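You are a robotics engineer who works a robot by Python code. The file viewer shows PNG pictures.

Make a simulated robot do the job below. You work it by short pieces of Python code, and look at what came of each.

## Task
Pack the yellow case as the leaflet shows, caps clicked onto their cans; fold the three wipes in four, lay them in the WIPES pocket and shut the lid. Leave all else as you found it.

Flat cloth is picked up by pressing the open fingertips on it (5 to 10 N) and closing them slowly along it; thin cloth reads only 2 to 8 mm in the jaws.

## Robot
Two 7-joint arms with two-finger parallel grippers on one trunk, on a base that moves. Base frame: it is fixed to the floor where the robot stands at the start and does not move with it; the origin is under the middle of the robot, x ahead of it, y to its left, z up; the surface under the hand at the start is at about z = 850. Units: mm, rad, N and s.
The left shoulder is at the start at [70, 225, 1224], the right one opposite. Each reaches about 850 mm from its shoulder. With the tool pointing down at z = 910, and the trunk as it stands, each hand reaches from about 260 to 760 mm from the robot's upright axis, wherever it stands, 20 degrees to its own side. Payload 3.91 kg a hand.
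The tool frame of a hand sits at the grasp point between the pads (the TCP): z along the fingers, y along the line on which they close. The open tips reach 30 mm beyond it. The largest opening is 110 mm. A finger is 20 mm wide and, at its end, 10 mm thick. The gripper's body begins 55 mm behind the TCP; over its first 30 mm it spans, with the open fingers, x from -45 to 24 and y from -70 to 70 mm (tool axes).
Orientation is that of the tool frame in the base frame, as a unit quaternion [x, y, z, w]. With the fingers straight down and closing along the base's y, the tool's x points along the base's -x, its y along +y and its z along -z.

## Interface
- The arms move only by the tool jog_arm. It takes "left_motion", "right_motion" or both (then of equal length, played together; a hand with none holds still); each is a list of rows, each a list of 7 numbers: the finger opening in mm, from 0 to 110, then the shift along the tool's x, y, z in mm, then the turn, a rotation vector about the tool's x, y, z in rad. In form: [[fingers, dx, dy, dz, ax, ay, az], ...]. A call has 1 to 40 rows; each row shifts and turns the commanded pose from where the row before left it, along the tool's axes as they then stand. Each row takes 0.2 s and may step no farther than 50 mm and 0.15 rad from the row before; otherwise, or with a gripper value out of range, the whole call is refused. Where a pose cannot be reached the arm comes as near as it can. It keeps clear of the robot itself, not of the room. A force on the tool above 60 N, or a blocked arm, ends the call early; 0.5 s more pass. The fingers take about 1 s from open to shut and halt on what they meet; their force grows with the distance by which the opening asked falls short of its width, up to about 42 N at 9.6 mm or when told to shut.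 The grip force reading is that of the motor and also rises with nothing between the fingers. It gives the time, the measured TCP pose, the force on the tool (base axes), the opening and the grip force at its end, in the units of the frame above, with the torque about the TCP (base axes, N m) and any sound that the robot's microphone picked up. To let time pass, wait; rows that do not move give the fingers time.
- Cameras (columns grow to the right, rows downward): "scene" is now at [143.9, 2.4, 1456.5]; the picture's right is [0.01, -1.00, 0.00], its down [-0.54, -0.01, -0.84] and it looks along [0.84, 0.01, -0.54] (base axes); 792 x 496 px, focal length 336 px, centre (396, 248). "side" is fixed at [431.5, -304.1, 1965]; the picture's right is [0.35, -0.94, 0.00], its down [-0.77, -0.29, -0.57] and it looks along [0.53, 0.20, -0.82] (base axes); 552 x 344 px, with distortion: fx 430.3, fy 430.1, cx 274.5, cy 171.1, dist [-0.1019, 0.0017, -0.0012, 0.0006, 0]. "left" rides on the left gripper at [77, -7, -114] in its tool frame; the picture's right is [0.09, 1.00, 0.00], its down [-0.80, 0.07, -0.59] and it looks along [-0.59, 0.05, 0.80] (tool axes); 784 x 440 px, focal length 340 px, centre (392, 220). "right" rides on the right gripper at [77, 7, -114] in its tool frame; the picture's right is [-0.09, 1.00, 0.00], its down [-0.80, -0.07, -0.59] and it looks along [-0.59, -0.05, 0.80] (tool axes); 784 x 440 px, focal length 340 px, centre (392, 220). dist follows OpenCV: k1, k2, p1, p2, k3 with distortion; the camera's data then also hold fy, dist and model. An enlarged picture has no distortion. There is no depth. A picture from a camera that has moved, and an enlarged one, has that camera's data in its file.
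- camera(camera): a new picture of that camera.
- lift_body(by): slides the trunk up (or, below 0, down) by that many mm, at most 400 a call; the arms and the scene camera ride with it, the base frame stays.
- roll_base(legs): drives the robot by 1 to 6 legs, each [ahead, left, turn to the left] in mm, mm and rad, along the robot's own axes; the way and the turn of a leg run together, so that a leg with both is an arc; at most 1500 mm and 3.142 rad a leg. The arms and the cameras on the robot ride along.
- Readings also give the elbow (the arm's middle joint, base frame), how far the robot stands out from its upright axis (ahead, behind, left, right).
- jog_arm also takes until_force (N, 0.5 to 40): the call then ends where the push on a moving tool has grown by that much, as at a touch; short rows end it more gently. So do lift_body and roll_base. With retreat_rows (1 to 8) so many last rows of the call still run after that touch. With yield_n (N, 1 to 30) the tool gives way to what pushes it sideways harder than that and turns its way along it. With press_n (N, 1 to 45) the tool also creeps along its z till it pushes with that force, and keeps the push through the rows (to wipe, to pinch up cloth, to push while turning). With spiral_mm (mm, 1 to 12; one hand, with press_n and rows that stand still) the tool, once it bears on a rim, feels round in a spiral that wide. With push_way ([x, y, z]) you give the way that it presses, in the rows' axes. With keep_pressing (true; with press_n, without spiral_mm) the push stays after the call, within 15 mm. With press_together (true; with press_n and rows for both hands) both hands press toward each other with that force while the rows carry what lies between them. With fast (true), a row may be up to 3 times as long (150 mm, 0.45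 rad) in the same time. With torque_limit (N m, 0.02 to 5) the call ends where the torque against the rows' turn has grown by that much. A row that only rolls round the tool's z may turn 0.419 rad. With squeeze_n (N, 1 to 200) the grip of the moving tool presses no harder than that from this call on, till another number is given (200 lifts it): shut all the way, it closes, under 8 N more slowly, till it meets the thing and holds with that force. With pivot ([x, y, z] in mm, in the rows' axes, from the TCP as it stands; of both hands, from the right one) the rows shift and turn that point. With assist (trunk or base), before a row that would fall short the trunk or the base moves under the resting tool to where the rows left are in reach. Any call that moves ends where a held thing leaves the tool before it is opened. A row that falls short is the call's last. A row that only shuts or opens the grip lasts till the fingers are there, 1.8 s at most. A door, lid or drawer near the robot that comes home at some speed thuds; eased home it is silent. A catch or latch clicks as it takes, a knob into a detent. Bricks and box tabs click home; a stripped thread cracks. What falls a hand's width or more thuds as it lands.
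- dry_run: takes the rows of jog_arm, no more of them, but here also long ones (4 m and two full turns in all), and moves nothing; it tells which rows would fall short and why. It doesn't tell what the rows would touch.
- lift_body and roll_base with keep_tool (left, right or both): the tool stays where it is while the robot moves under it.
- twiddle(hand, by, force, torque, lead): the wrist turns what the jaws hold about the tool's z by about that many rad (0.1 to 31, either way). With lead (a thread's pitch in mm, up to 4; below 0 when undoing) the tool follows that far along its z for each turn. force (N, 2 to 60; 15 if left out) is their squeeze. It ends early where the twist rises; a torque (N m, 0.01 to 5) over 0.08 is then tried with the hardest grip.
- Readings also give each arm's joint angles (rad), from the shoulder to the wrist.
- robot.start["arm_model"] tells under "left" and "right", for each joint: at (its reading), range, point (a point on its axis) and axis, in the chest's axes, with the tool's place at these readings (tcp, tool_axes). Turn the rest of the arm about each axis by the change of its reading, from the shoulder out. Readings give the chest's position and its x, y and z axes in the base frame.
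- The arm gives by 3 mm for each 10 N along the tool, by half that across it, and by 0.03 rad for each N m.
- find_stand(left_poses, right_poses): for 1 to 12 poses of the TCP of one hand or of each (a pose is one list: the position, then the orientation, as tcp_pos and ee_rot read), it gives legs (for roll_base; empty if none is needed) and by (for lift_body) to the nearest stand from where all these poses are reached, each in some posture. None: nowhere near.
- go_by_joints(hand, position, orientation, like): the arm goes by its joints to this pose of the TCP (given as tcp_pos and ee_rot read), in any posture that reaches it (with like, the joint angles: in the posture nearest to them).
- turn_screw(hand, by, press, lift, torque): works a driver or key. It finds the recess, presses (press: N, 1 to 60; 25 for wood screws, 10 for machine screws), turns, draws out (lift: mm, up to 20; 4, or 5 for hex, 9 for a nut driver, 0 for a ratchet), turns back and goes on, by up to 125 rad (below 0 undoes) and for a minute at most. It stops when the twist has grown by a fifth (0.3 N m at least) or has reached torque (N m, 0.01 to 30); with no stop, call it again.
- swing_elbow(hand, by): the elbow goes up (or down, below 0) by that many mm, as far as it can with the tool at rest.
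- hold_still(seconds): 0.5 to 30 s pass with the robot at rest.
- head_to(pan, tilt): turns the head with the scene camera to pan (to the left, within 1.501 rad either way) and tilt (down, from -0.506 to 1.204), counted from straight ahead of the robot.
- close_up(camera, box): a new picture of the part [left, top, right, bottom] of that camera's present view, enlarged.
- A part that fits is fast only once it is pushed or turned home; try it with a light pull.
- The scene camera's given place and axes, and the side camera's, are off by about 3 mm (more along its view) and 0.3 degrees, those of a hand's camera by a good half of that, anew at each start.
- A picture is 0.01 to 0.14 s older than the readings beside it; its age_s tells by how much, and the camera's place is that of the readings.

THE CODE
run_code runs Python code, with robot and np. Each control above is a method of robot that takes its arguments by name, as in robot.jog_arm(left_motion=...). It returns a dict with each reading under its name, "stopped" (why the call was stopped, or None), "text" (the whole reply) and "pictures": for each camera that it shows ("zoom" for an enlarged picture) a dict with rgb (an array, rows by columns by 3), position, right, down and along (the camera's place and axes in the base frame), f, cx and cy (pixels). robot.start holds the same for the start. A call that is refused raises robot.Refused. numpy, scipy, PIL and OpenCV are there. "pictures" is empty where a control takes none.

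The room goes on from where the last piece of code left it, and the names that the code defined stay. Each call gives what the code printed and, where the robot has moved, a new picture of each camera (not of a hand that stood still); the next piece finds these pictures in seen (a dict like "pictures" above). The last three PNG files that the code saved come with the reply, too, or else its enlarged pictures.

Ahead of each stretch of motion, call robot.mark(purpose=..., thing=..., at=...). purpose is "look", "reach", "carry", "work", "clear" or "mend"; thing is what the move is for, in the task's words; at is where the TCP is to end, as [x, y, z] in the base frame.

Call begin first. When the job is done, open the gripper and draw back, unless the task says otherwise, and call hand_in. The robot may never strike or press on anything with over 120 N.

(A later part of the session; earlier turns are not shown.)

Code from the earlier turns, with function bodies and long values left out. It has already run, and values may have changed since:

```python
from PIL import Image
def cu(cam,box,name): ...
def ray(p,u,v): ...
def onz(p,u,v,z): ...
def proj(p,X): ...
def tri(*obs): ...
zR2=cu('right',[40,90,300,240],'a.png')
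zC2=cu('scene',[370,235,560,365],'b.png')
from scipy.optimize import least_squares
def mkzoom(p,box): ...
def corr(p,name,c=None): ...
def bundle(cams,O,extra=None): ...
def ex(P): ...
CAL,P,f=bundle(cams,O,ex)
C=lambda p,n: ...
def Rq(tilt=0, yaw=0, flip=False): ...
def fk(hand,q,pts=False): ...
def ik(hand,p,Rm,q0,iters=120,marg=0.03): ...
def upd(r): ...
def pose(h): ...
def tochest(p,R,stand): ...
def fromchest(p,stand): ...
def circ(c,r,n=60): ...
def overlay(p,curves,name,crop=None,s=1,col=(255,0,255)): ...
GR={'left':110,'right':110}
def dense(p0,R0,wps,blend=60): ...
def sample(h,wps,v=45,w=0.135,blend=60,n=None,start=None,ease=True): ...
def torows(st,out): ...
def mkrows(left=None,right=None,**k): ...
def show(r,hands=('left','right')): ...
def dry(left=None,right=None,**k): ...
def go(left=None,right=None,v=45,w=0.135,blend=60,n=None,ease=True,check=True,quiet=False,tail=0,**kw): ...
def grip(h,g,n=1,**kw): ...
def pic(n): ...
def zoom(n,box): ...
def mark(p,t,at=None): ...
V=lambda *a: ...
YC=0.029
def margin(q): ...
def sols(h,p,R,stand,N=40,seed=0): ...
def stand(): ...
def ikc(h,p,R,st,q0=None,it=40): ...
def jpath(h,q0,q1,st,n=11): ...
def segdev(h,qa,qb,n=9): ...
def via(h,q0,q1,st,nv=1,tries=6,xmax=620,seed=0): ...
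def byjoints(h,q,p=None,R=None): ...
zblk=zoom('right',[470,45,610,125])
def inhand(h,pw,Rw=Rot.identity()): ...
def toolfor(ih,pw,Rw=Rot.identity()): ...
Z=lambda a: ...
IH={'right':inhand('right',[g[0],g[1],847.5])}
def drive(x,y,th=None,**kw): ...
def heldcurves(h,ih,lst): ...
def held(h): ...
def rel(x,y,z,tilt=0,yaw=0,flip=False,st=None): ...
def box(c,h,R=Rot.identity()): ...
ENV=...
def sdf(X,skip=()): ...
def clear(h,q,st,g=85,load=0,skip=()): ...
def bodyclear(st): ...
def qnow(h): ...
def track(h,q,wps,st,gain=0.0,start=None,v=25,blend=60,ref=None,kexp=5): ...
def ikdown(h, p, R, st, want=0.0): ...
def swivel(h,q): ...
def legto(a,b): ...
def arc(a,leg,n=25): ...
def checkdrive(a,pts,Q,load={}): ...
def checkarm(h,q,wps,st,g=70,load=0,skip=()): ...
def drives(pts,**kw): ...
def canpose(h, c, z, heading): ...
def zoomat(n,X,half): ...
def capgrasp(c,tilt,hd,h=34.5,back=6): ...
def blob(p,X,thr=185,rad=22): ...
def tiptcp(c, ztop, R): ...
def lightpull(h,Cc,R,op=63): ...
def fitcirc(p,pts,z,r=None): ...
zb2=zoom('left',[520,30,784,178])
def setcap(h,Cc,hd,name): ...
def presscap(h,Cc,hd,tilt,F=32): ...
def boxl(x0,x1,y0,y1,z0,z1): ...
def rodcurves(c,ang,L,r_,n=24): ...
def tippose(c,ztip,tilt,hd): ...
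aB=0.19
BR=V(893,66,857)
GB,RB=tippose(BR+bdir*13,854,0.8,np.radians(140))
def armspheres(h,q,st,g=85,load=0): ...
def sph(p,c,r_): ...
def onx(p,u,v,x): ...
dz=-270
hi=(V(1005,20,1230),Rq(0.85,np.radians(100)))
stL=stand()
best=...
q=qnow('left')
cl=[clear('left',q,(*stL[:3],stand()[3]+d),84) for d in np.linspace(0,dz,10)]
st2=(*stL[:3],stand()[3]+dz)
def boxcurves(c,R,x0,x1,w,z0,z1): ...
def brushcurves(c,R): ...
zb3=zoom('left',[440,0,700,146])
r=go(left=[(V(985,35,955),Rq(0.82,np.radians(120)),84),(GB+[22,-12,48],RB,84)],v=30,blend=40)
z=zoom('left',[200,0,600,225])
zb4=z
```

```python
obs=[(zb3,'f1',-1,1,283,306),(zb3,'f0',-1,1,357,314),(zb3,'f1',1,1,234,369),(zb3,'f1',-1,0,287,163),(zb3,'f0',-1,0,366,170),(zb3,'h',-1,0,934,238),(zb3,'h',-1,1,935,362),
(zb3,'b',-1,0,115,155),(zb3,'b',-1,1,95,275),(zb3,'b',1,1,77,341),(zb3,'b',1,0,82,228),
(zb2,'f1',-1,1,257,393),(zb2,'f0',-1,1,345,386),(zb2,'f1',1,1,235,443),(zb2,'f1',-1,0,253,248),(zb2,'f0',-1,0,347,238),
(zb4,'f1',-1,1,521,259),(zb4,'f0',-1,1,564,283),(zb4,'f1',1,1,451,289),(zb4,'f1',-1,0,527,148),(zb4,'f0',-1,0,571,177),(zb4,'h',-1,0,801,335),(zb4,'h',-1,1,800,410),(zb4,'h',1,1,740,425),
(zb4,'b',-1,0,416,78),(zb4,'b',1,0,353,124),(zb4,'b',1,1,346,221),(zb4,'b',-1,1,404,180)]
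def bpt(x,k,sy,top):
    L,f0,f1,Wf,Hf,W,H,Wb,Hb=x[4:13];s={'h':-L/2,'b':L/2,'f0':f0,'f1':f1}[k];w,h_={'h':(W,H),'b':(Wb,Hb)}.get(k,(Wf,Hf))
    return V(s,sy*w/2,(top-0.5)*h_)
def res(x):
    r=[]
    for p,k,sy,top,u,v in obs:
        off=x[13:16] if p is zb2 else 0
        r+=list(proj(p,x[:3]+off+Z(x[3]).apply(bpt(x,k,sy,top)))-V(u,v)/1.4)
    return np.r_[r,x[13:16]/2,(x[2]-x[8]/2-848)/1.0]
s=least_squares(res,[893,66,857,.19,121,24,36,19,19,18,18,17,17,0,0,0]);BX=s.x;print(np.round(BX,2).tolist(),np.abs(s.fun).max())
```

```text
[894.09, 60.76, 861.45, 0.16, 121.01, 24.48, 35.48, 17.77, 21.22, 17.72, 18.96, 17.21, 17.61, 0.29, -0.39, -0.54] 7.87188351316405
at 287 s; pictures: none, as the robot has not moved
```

```python
s=least_squares(lambda x:np.r_[res(x),(x[2]-x[8]/2-848.7)*8],BX);BX=s.x;print(np.round(BX,2).tolist(),np.abs(s.fun).max())
BR=BX[:3].copy();aB=BX[3];bdir=V(np.cos(aB),np.sin(aB),0)
GB,RB=tippose(BR+bdir*12,855,0.8,np.radians(140));print(GB)
checkarm('left',qnow('left'),[(GB+[3,-2,22],RB),(GB,RB)],stand(),80,skip=('table',))
r=go(left=[(GB+[4,-2,24],RB,80),(GB,RB,80)],v=15,blend=12,until_force=8)
```

```text
[892.64, 62.13, 860.28, 0.16, 122.07, 24.67, 35.84, 17.76, 21.83, 17.28, 19.22, 17.4, 17.79, 0.27, 1.46, -1.0] 9.208749343922506
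[916.4  54.  882. ]
  left worst 0.0 clear (10, 'lid', 23) end (13, 'lid', 23) [0.61, 0.89, 0.04, 0.68, 0.34, -1.27, 0.96] margin 0.64
t=289.5 stop=None
 left p=[916.4  54.4 882.4] z=[-0.545, 0.461, -0.7] y=[-0.644, -0.765, -0.003] F=[-1.1, -0.9, -3.0] T=[0.22, -0.03, 0.02] g=81.0/0.1 el=[938.0, -384.0, 1024.0] q=[0.63, 0.89, 0.03, 0.67, 0.34, -1.27, 0.96]
 base=[1026.2, -875.9, 0.579] chest=[1026.1, -872.5, 1163.4] out=[520.0, 260.0, 880.0, 460.0]
 left joints allow a turn about the tool's z of: [5.411, -2.793]
 stops so far: 1
  err left [-0.   0.4  0.4] [-0.001, -0.006, -0.001]
at 289 s; pictures: scene, left, side
```

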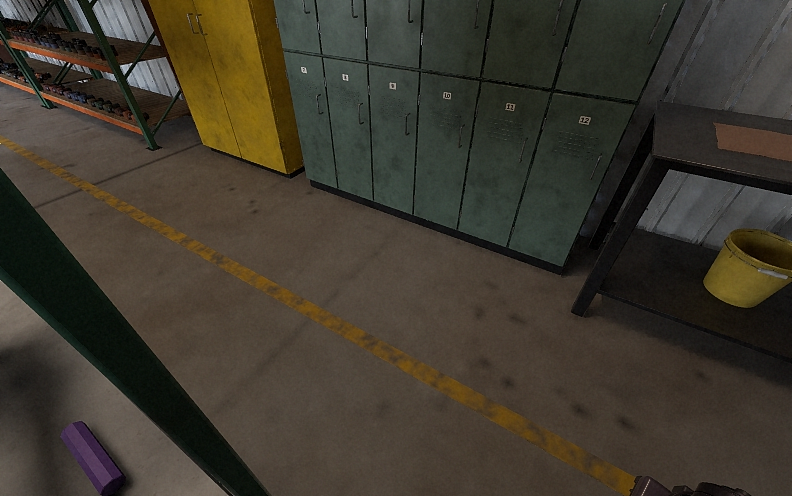

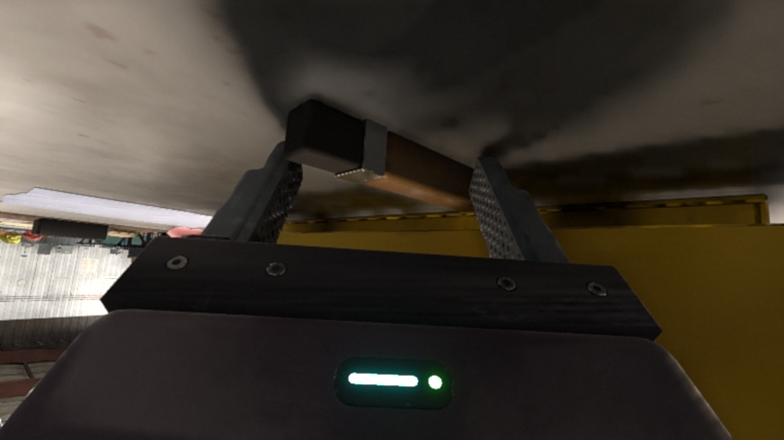

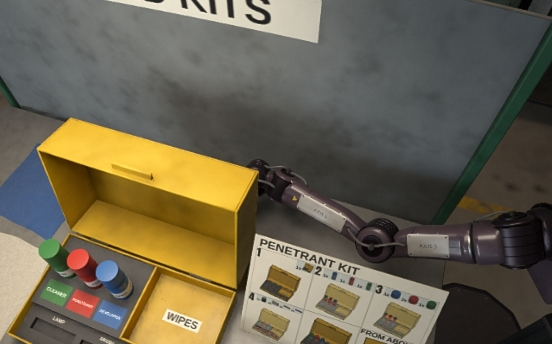

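```python
r=upd(robot.jog_arm(left_motion=[[g_,0,0,0,0,0,0] for g_ in(68,58,50,43,36,30,24,18,0)],squeeze_n=18));GR['left']=0;show(r,['left'])
z=zoom('left',[290,80,490,240]);z['rgb']=np.clip(z['rgb']*2.0,0,255).astype(np.uint8);Image.fromarray(z['rgb']).save('a.png')
```

```text
t=294.0 stop=None
 left p=[917.1  54.7 882.6] z=[-0.549, 0.462, -0.697] y=[-0.643, -0.766, -0.002] F=[-0.6, -0.6, -2.3] T=[0.22, 0.34, -0.08] g=19.5/15.9 el=[939.0, -383.0, 1025.0] q=[0.64, 0.89, 0.02, 0.66, 0.34, -1.26, 0.96]
 base=[1026.2, -875.9, 0.579] chest=[1026.0, -872.9, 1163.4] out=[520.0, 260.0, 870.0, 460.0]
 left joints allow a turn about the tool's z of: [5.411, -2.793]
 stops so far: 1
at 294 s; pictures: scene, left, side, a.png
```

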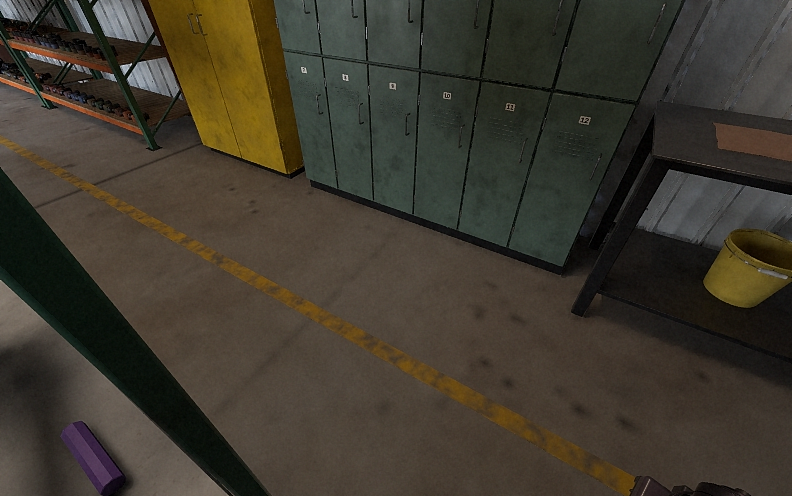

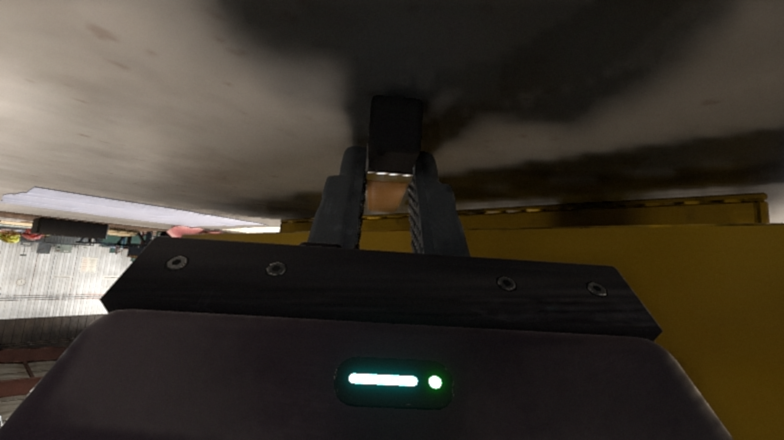

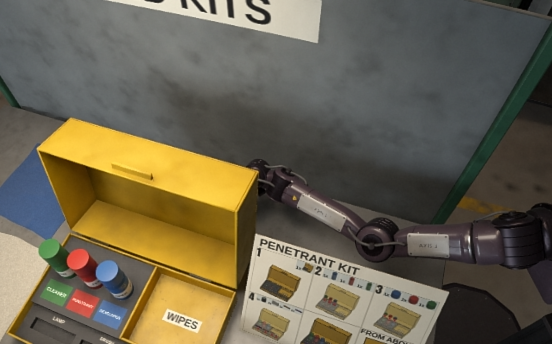

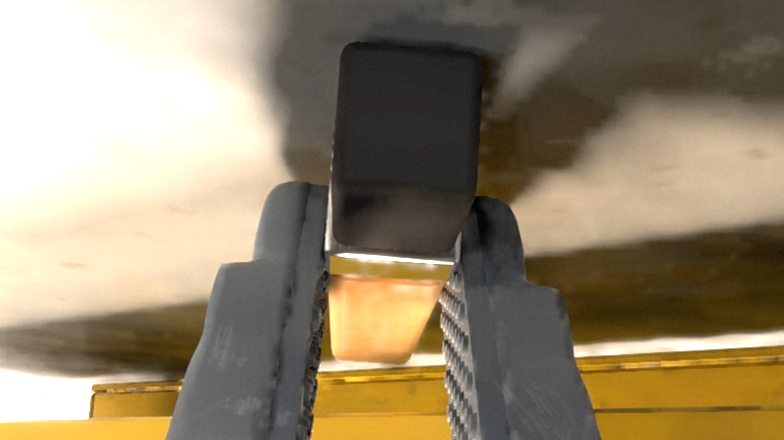

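```python
p0,R0=pose('left');hB=np.arctan2(*R0.as_matrix()[[1,0],2])
gp=V(*(p0+R0.apply([8.5,0,30]))[:2],859.5)
IH['left']=inhand('left',gp+12*V(np.cos(hB),np.sin(hB),0),Z(hB+np.pi))
mark('carry','brush',[480,150,905])
wp=[(p0+[8,-3,3],R0,0),(p0+[55,-18,6],R0),(V(1005,20,961),Rq(0.85,np.radians(100)))]
checkarm('left',qnow('left'),wp,stand(),20,skip=('table',))
r=go(left=wp,blend=[5,25],v=30)
q=qnow('left');cl=[clear('left',q,(*stL[:3],stand()[3]+d),20) for d in np.linspace(0,270,10)];print(cl);assert min(c[0] for c in cl)>10
r=upd(robot.lift_body(by=270))
wp=[best[2][0][:2],rel(330,600,1270,1.15,0.95)]
checkarm('left',qnow('left'),wp,stand(),20)
Q,_=track('left',qnow('left'),wp,stand(),blend=80);assert min(clear('left',q,stand(),20)[0] for q in Q)>12
r=go(left=wp,blend=80)
def heldbrush():
    c,R=held('left');return boxcurves(c,R,-61.5,61.5,18.5,-10,10)+boxcurves(c,R,24.7,36,19,-11,11)
zsb=zoomat('side',held('left')[0],42);overlay(zsb,heldbrush(),'a.png',None,1.8)
z=zoom('left',[290,80,490,240]);z['rgb']=np.clip(z['rgb']*1.5,0,255).astype(np.uint8);overlay(z,heldbrush(),'b.png',None,1.3)
```

```text
left worst 0.0 clear (-2, 'board', 9) end (37, 'board', 9) [0.27, 0.69, 0.58, 1.39, 0.03, -1.25, 0.48] margin 0.64
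t=296.2 stop=None
 left p=[1004.1   19.3  961.1] z=[-0.134, 0.74, -0.659] y=[-0.984, -0.176, 0.002] F=[0.0, -1.0, -3.9] T=[0.46, 0.16, 0.1] g=19.4/16.4 el=[917.0, -439.0, 953.0] q=[0.29, 0.69, 0.57, 1.38, 0.04, -1.26, 0.48]
 base=[1026.2, -875.9, 0.579] chest=[1026.0, -873.0, 1163.4] out=[520.0, 260.0, 790.0, 460.0]
 left joints allow a turn about the tool's z of: [5.236, -5.76]
 stops so far: 1
  err left [-0.9 -0.7  0.1] [0.0, 0.002, 0.002]
[(34, 'board', 9), (34, 'board', 9), (34, 'board', 9), (33, 'leaflet', 2), (27, 'lid', 14), (21, 'leaflet', 3), (24, 'leaflet', 3), (34, 'board', 9), (34, 'board', 9), (34, 'board', 9)]
  left worst 0.1 clear (47, 'board', 15) end (77, 'leaflet', 3) [-0.15, -0.01, 1.01, 2.36, -0.22, -1.11, 0.29] margin 0.15
t=302.5 stop=None
 left p=[ 973.3 -194.5 1270.8] z=[0.044, 0.914, -0.404] y=[-0.999, 0.048, 0.001] F=[0.4, -0.8, -3.0] T=[0.47, 0.13, 0.11] g=19.4/16.2 el=[922.0, -654.0, 1135.0] q=[-0.15, -0.0, 1.01, 2.36, -0.24, -1.1, 0.31]
 base=[1026.2, -875.9, 0.579] chest=[1026.1, -874.4, 1433.1] out=[360.0, 260.0, 640.0, 460.0]
 left joints allow a turn about the tool's z of: [4.538, -0.873]
 stops so far: 1
  err left [-0.8 -1.4  0.8] [0.005, 0.001, -0.006]
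at 302 s; pictures: scene, right, left, side, a.png, b.png
```

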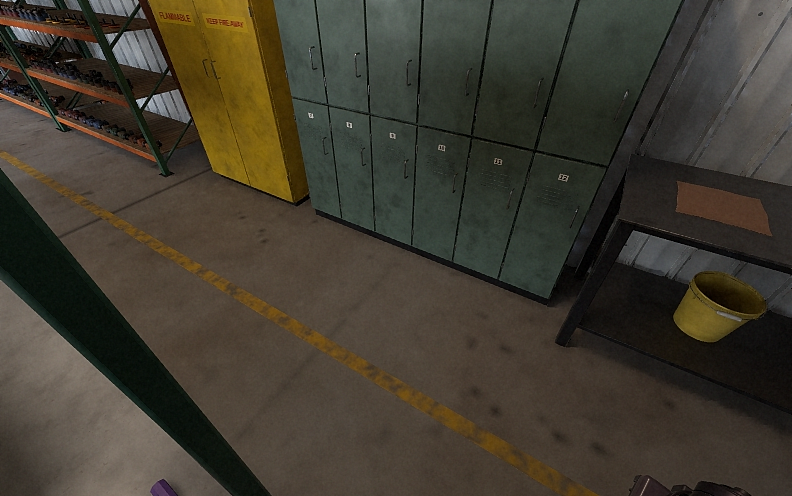

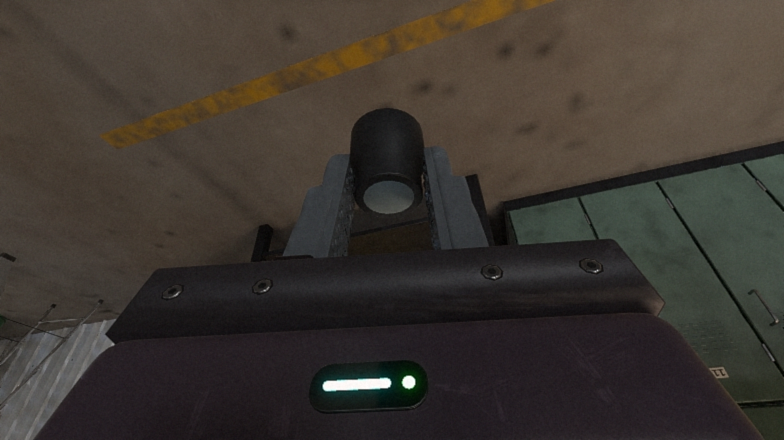

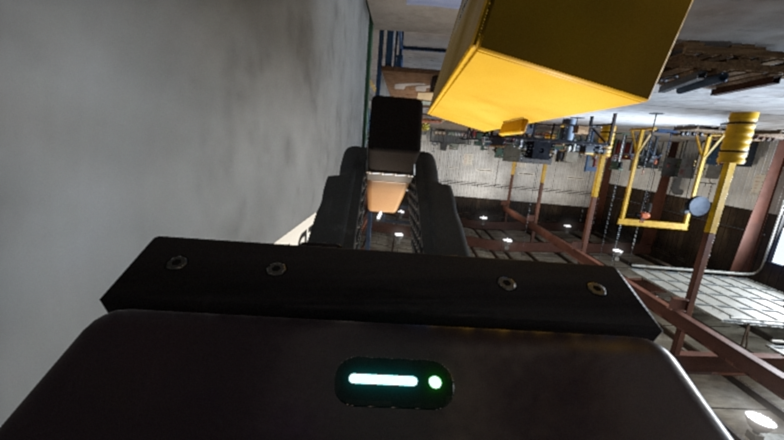

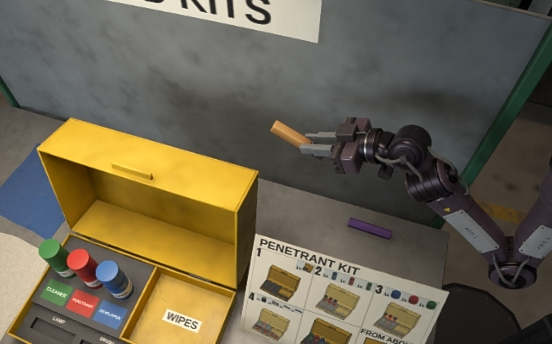

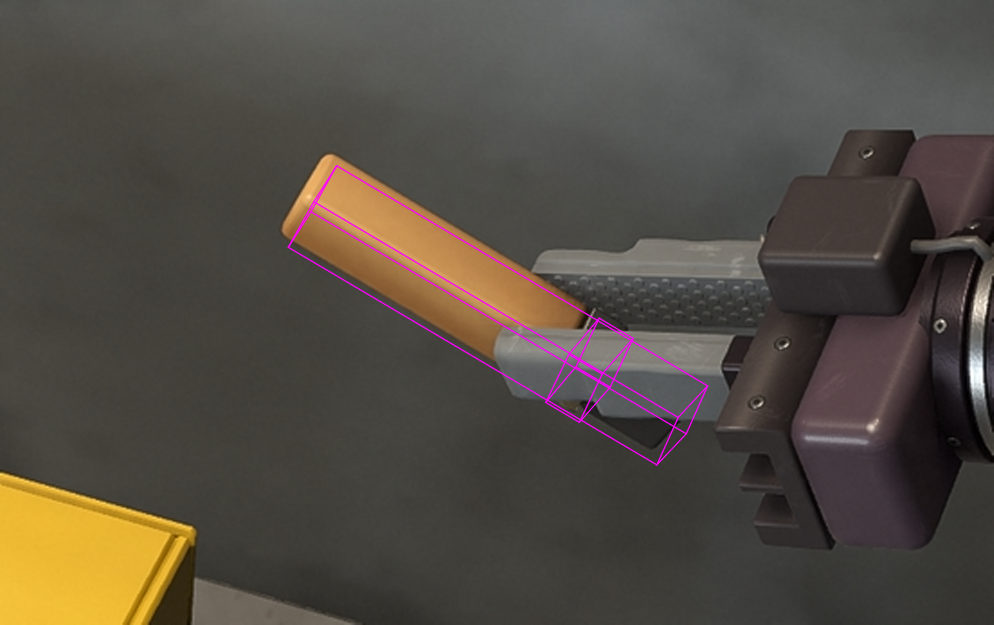

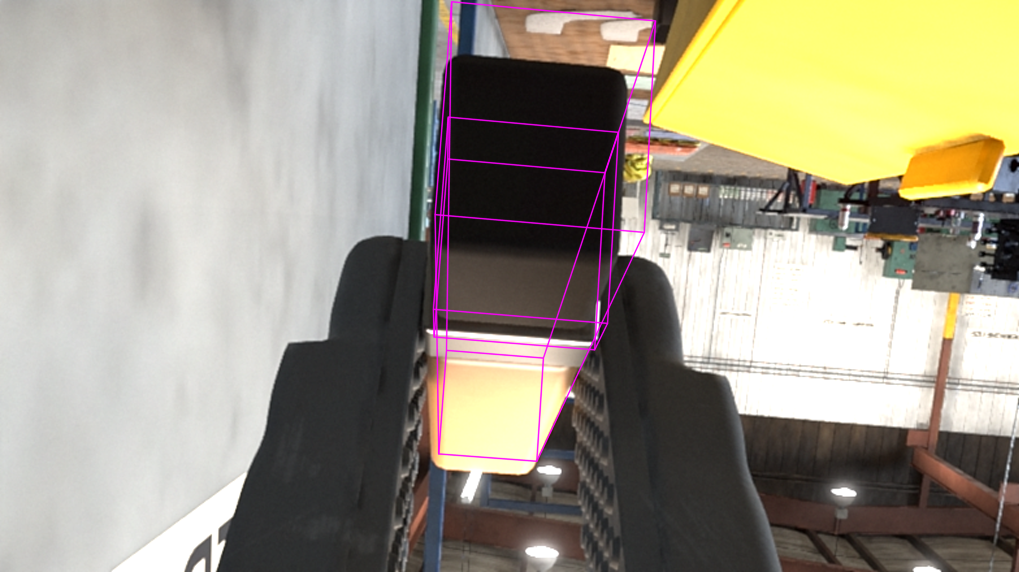

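```python
c,R=held('left');IH['left']=inhand('left',c+R.apply([-3,0,1.3]),R);v_=IH['left'][0].copy();v_[1]=0;IH['left']=(v_,IH['left'][1])
def slotc(k): return np.mean([P[k+s] for s in('_fl','_fr','_nr','_nl')],0)
SB,SLO,SLA,SBL=slotc('br'),slotc('lo'),slotc('lamp'),slotc('bl');print(SB,SLO,SLA,SBL)
def brushpose(z,d=V(0,0,0)): return toolfor(IH['left'],V(SB[0],SB[1],z)+d,Z(YC-np.pi/2))
ENV['cans']=box((635,268,945),(27,110,85),Z(YC))
Qs={h:qnow(h) for h in('left','right')}
for S in((60,-250,20),(80,-280,30),(100,-320,40),(120,-330,50)):
    st=checkdrive(stand(),[(150,-860,10),S],Qs,{'right':50})
    checkarm('left',Qs['left'],[brushpose(1020,V(-20,0,0)),brushpose(900),brushpose(883)],st,20,skip=('case',))
    for hd in(np.pi/2+YC,YC+0.7):
        checkarm('right',Qs['right'],[canpose('right',SLO+[-30,-60,0],990,hd),canpose('right',SLO,900,hd),canpose('right',SLO,862,hd)],st,32,skip=('case',))
```

```text
[480.4 163.2 878.3] [486.4 -41.8 878.4] [476.3 308.1 878.4] [484.3  41.5 878.3]
 to (150, -860) leg [-814.43, 339.46, -0.4] body (48, 'legR') {'left': (50, 'leaflet', 4), 'right': (371, 'board', 0)}
 to (60, -250) leg [71.04, 613.29, 0.17] body (24, 'legR') {'left': (311, 'table', 3), 'right': (108, 'table', 26)}
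  left worst 0.2 clear (31, 'table', 23) end (31, 'table', 23) [0.57, 0.31, -1.16, 1.08, -0.05, -1.58, 2.2] margin 0.05
  right worst 0.2 clear (31, 'table', 20) end (31, 'table', 20) [0.24, -0.08, -0.42, 1.22, -0.68, -1.18, -0.14] margin 0.05
  right worst 0.1 clear (31, 'table', 20) end (31, 'table', 20) [0.47, 0.15, -1.0, 1.28, -0.67, -1.07, 1.26] margin 0.22
 to (150, -860) leg [-814.43, 339.46, -0.4] body (48, 'legR') {'left': (50, 'leaflet', 4), 'right': (371, 'board', 0)}
 to (80, -280) leg [133.27, 571.86, 0.35] body (5, 'legR') {'left': (311, 'table', 3), 'right': (108, 'table', 26)}
  left worst 0.2 clear (31, 'table', 23) end (31, 'table', 23) [0.66, 0.18, -1.27, 0.96, -0.1, -1.49, 2.19] margin 0.05
  right worst 0.2 clear (31, 'table', 20) end (31, 'table', 20) [0.18, 0.02, -0.39, 1.33, -0.73, -1.16, 0.05] margin 0.05
  right worst 0.1 clear (31, 'table', 20) end (31, 'table', 20) [0.43, 0.25, -0.96, 1.37, -0.69, -1.11, 1.41] margin 0.23
 to (150, -860) leg [-814.43, 339.46, -0.4] body (48, 'legR') {'left': (50, 'leaflet', 4), 'right': (371, 'board', 0)}
 to (100, -320) leg [185.0, 516.42, 0.52] body (-12, 'legR') {'left': (311, 'table', 3), 'right': (108, 'table', 26)}
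  left worst 0.1 clear (31, 'table', 23) end (31, 'table', 23) [0.73, 0.04, -1.36, 0.78, -0.11, -1.36, 2.13] margin 0.05
  right worst 0.2 clear (31, 'table', 20) end (31, 'table', 20) [0.17, 0.12, -0.41, 1.4, -0.78, -1.11, 0.28] margin 0.05
  right worst 0.1 clear (31, 'table', 20) end (31, 'table', 20) [0.4, 0.31, -0.92, 1.42, -0.7, -1.14, 1.56] margin 0.23
 to (150, -860) leg [-814.43, 339.46, -0.4] body (48, 'legR') {'left': (50, 'leaflet', 4), 'right': (371, 'board', 0)}
 to (120, -330) leg [243.94, 483.76, 0.7] body (-33, 'legR') {'left': (311, 'table', 3), 'right': (89, 'leaflet', 26)}
  left worst 268.3 clear (237, 'table', 23) end (240, 'table', 20) [-1.1, 2.52, 0.49, 2.13, -0.4, -0.74, 2.95] margin 0.05
  right worst 0.2 clear (31, 'table', 20) end (31, 'table', 20) [0.02, 0.19, -0.28, 1.55, -0.76, -1.12, 0.34] margin 0.05
  right worst 0.1 clear (31, 'table', 20) end (31, 'table', 20) [0.3, 0.44, -0.84, 1.55, -0.72, -1.17, 1.7] margin 0.23
at 302 s; pictures: none, as the robot has not moved
```

```python
checkdrive(stand(),[(50,-860,0),(35,-215,18)],Qs,{'right':50})
r=drives([(50,-860,0),(35,-215,18)])
wp=[brushpose(1020,V(-20,0,0)),brushpose(900),brushpose(883)]
checkarm('left',qnow('left'),wp,stand(),20,skip=('case',));print(dry(left=wp))
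hd=0.7;wr=[canpose('right',SLO+[-30,-60,0],990,hd),canpose('right',SLO,900,hd),canpose('right',SLO,862,hd)]
checkarm('right',qnow('right'),wr,stand(),32,skip=('case',));print(dry(right=wr))
```

```text
to (50, -860) leg [-944.17, 298.06, -0.58] body (48, 'legR') {'left': (54, 'leaflet', 5), 'right': (371, 'board', 0)}
 to (35, -215) leg [86.44, 642.04, 0.31] body (80, 'legR') {'left': (341, 'cans', 20), 'right': (108, 'table', 26)}
t=311.2 stop=None
 left p=[ 129.   432.7 1271.3] z=[0.263, 0.876, -0.405] y=[-0.957, 0.289, 0.003] F=[-0.3, 0.3, -3.5] T=[0.57, -0.01, 0.08] g=19.4/16.5 el=[-31.0, 0.0, 1135.0] q=[-0.15, -0.0, 1.01, 2.36, -0.25, -1.1, 0.31]
 right p=[ 387.4 -531.  1005.2] z=[0.265, -0.126, -0.956] y=[0.437, 0.899, 0.003] F=[-1.0, 0.7, -0.7] T=[-0.1, -0.04, -0.08] g=32.2/12.4 el=[19.0, -498.0, 1174.0] q=[-0.58, 0.02, 0.72, 2.22, -1.26, -1.23, 1.52]
 base=[13.0, -239.0, 0.337] chest=[16.9, -239.9, 1433.1] out=[360.0, 260.0, 630.0, 460.0]
 stops so far: 1
  left worst 0.1 clear (31, 'table', 23) end (31, 'table', 23) [0.66, 0.15, -1.15, 0.83, -0.0, -1.51, 2.13] margin 0.05
every row is in reach
  right worst 0.1 clear (31, 'table', 20) end (31, 'table', 20) [0.51, 0.13, -0.92, 1.17, -0.67, -1.03, 1.17] margin 0.19
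every row is in reach
at 311 s; pictures: scene, right, left, side
```

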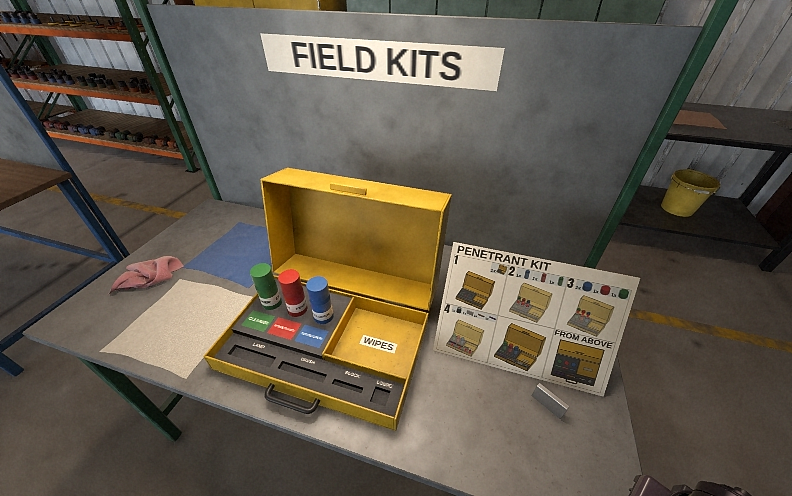

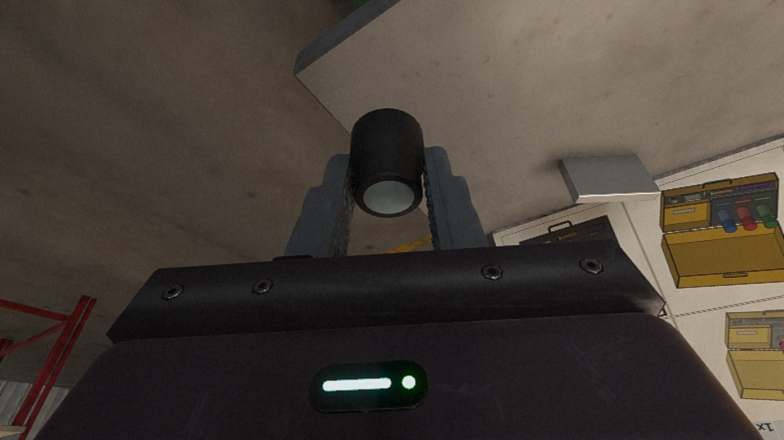

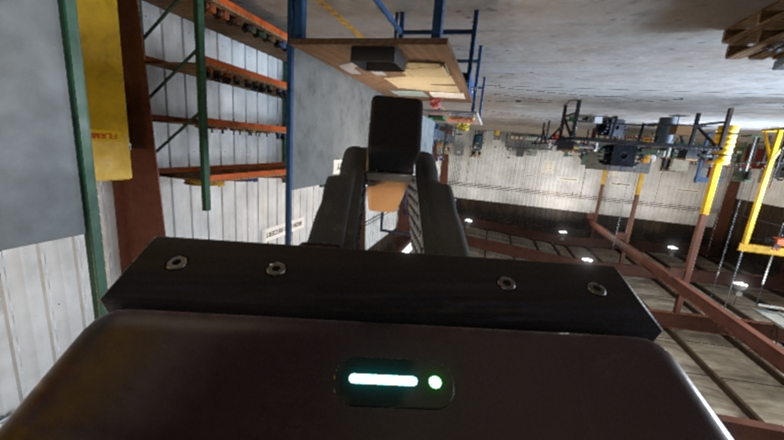

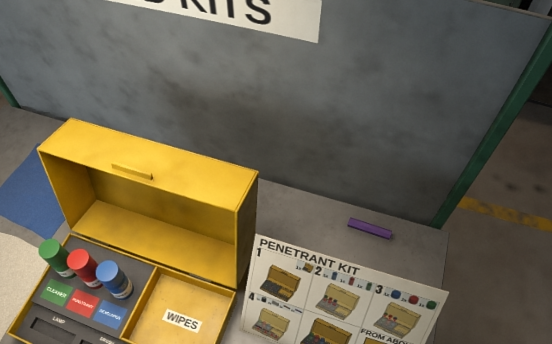

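```python
z=zoom('scene',[438,312,505,358]);Image.fromarray(np.clip(z['rgb']*1.3,0,255).astype(np.uint8)).save('b.png')
z=zoom('scene',[545,340,612,392]);Image.fromarray(np.clip(z['rgb']*1.8,0,255).astype(np.uint8)).save('c.png')
mark('carry','loupe',canpose('right',SLO,862,hd)[0])
r=go(right=[canpose('right',SLO+[-10,-30,0],975,hd),canpose('right',SLO,925,hd),canpose('right',SLO,890,hd)],blend=[60,20],tail=1)
print(held('right')[0],held('right')[1].as_rotvec().round(3).tolist())
def slotcurve(k): return [np.array([P[k+s] for s in('_fl','_fr','_nr','_nl','_fl')])]
z=zoom('right',[250,10,530,230]);z['rgb']=np.clip(z['rgb']*1.5,0,255).astype(np.uint8)
overlay(z,heldcurves('right',IH['right'],[(0,17.2),(40.5,14.5)])+slotcurve('lo')+slotcurve('bl'),'a.png',None,1.3)
```

```text
t=315.0 stop=None
 right p=[481.7 -43.8 938.7] z=[0.225, 0.191, -0.955] y=[-0.644, 0.765, 0.002] F=[0.8, 2.4, -3.2] T=[-0.16, 0.15, 0.08] g=32.2/12.3 el=[304.0, -396.0, 1174.0] q=[0.48, 0.11, -0.83, 1.26, -0.74, -1.12, 1.17]
 base=[12.9, -238.7, 0.337] chest=[17.8, -235.7, 1433.5] out=[540.0, 260.0, 640.0, 320.0]
 right joints allow a turn about the tool's z of: [2.269, -5.76]
 stops so far: 1
  err right [-0.9  1.2  0.7] [0.0, 0.0, 0.004]
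[485.4 -40.5 890.7] [0.0, 0.001, -0.375]
at 315 s; pictures: scene, right, side, b.png, c.png, a.png
```

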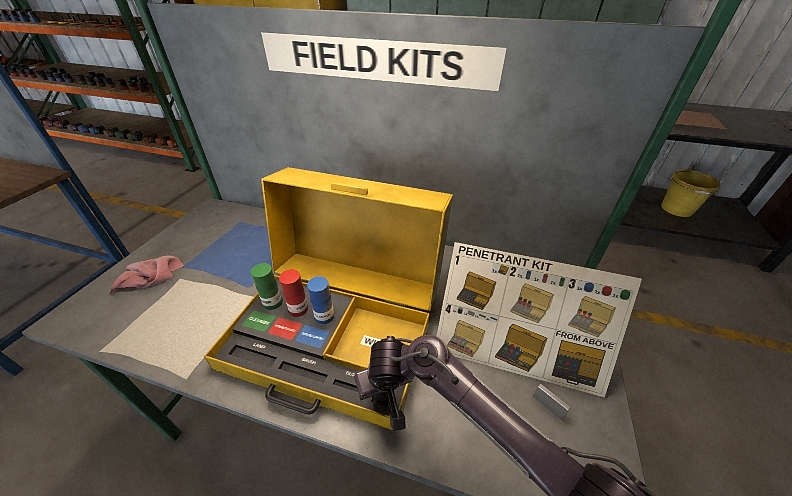

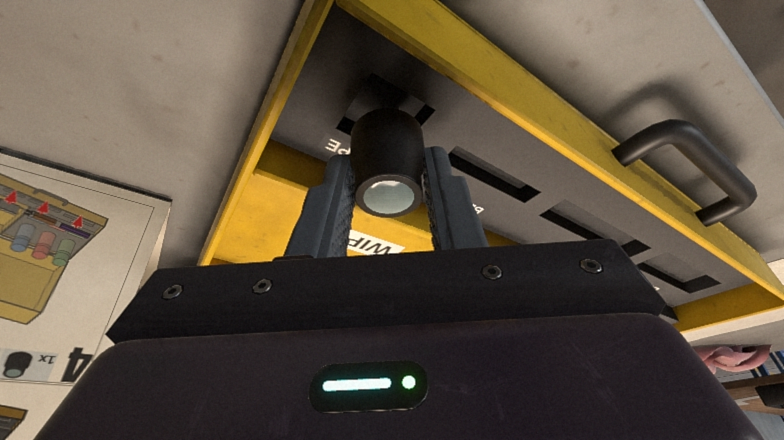

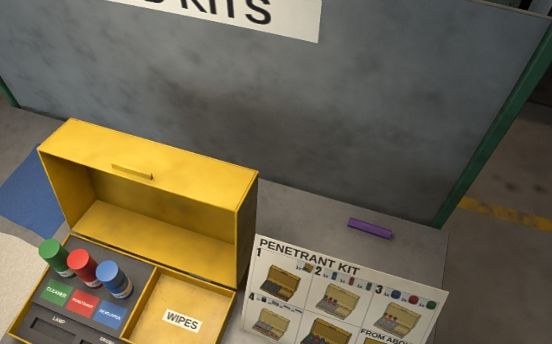

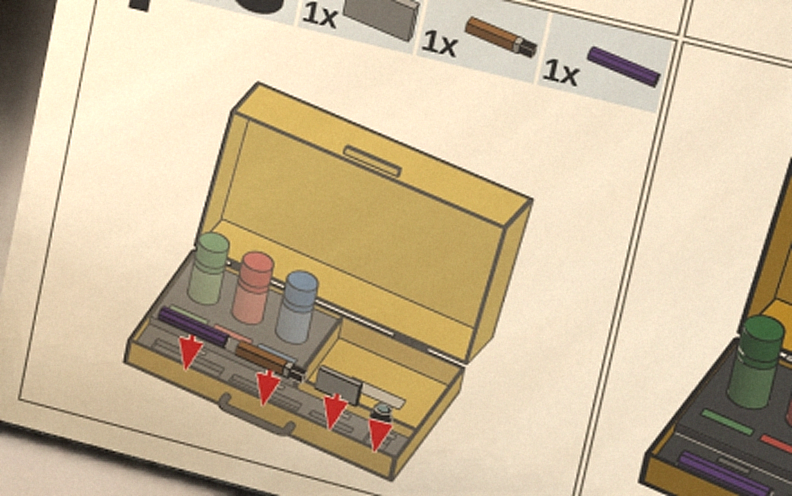

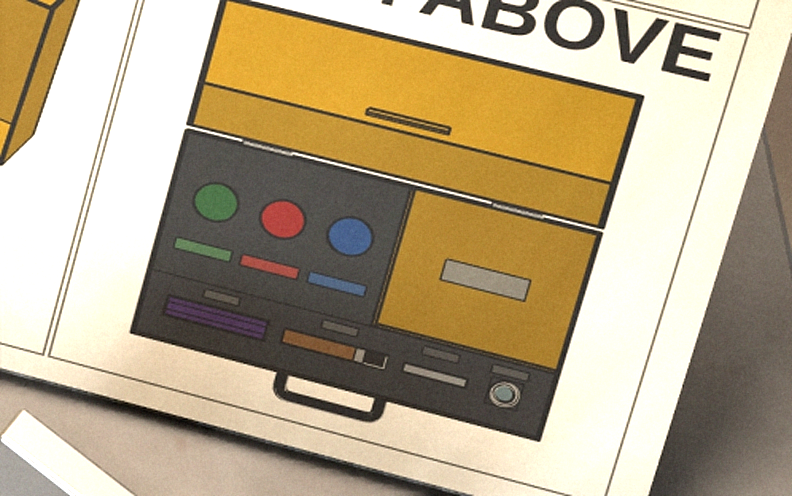

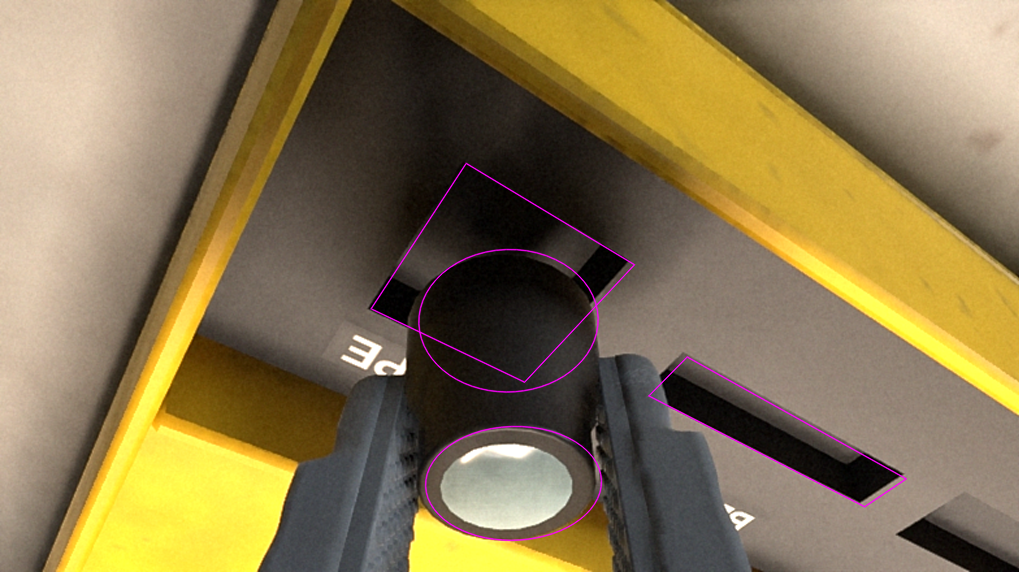

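```python
r=go(right=[canpose('right',SLO,884,hd),canpose('right',SLO,858,hd)],v=7,blend=0,until_force=6,ease=False)
print(held('right')[0]);assert held('right')[0][2]<868
# block: corners from the hand camera's earlier picture
cb=[(146,107,0),(579,128,0),(121,172,0),(208,301,1),(685,321,1),(182,364,1),(647,381,1)]
print([onz(zblk,u,v,848) for u,v,t in cb if not t])
print(tri((zblk,208,301),(C(zC2,'scene'),291,162),(C(zR2,'right'),444,324)),tri((zblk,685,321),(C(zC2,'scene'),171,165)),tri((zblk,182,364),(C(zC2,'scene'),289,152),(C(zR2,'right'),443,337)),tri((zblk,647,381),(C(zC2,'scene'),173,155)))
```

```text
t=317.0 stop=stopped in row 5 (right hand): the force on the tool changed by as much as was asked; the commanded pose now lies on the row's line, as far along as the tool got
 right p=[483.  -44.  910.9] z=[0.226, 0.189, -0.956] y=[-0.638, 0.77, 0.001] F=[0.8, -0.4, -1.6] T=[-0.07, 0.12, 0.1] g=32.2/12.2 el=[307.0, -395.0, 1176.0] q=[0.5, 0.12, -0.89, 1.18, -0.64, -1.05, 1.14]
 base=[12.9, -238.7, 0.337] chest=[18.4, -235.2, 1433.4] out=[540.0, 260.0, 640.0, 320.0]
 right joints allow a turn about the tool's z of: [1.92, -5.76]
 stops so far: 1
 stopped in row 5 (right hand): the force on the tool changed by as much as was asked; the commanded pose now lies on the row's line, as far along as the tool got
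  err right [0.4 1.  4.9] [-0.001, 0.001, -0.004]
[486.8 -40.8 862.9]
[array([ 584.4, -446.4,  848. ]), array([ 619.2, -382.6,  848. ]), array([ 594.4, -452.4,  848. ])]
(array([ 586.2, -447. ,  896.9]), [1.5, 0.7, 1.1]) (array([ 623.1, -381.6,  895.3]), [1.5, 1.5]) (array([ 595.7, -452.4,  896.3]), [0.8, 0.7, 1.0]) (array([ 630.1, -387.3,  896.8]), [0.6, 0.6])
at 317 s; pictures: scene, right, side
```

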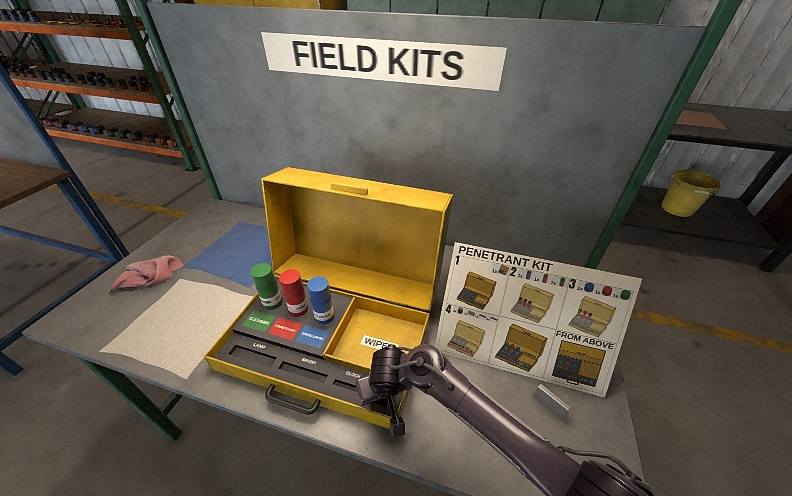

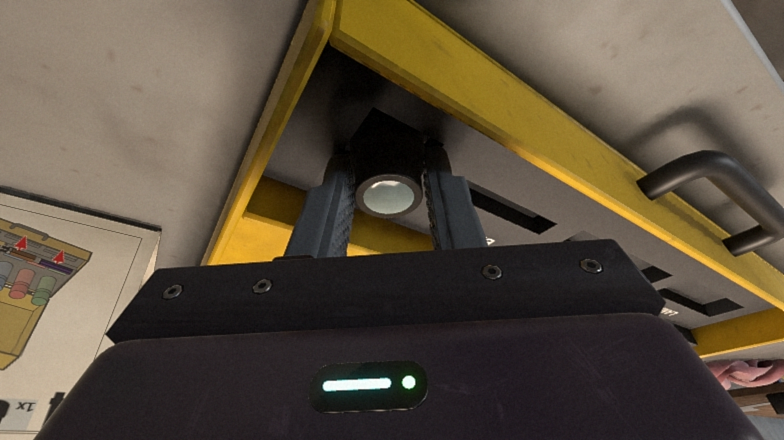

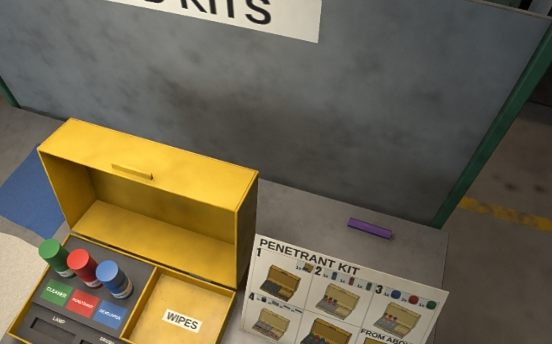

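```python
BL=V(607.6,-417.3,848);aK=np.radians(61.4)
RK=Rq(0.25,aK);GK=tiptcp(BL,872,RK)-5*V(np.cos(aK),np.sin(aK),0);zt=RK.as_matrix()[:,2]
mark('clear','loupe',pose('right')[0]+[0,0,70])
upd(robot.jog_arm(right_motion=[[44,0,0,0,0,0,0]]));GR['right']=44
p0,R0=pose('right')
wp=[(p0+[0,0,75],R0,44),(GK-zt*75+[-10,40,25],RK,40),(GK-zt*70,RK,40)]
checkarm('right',qnow('right'),wp+[(GK,RK)],stand(),40,skip=('table','case'))
mark('reach','block',GK)
r=go(right=wp,blend=[50,30])
def blockcurves(c,R): return boxcurves(c,R,-37.2,37.2,10.4,0,48)
z=zoom('right',[270,0,520,200]);zk1=z;overlay(z,blockcurves(BL,Z(aK)),'a.png',None,1.3)
z=zoomat('scene',BL+[0,0,24],30);zk2=z;overlay(z,blockcurves(BL,Z(aK)),'b.png',None,1.2)
z=zoomat('scene',SLO,30);Image.fromarray(z['rgb']).save('c.png')
```

```text
right worst 0.2 clear (39, 'leaflet', 20) end (39, 'leaflet', 20) [0.31, 0.69, -0.29, 1.11, -1.11, -0.57, 0.43] margin 0.05
t=321.4 stop=None
 right p=[ 598.8 -436.3  970.9] z=[0.12, 0.217, -0.969] y=[-0.88, 0.476, -0.002] F=[0.6, 1.2, -2.4] T=[-0.11, 0.0, -0.04] g=41.3/0.0 el=[312.0, -626.0, 1271.0] q=[0.38, 0.95, -0.5, 1.37, -1.19, -0.38, 0.76]
 base=[12.9, -238.7, 0.337] chest=[18.4, -238.3, 1433.7] out=[530.0, 260.0, 630.0, 540.0]
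 right joints allow a turn about the tool's z of: [2.443, -4.014]
 stops so far: 1
  err right [ 1.5 -0.1 -0.1] [-0.0, -0.002, 0.003]
at 321 s; pictures: scene, right, side, a.png, b.png, c.png
```

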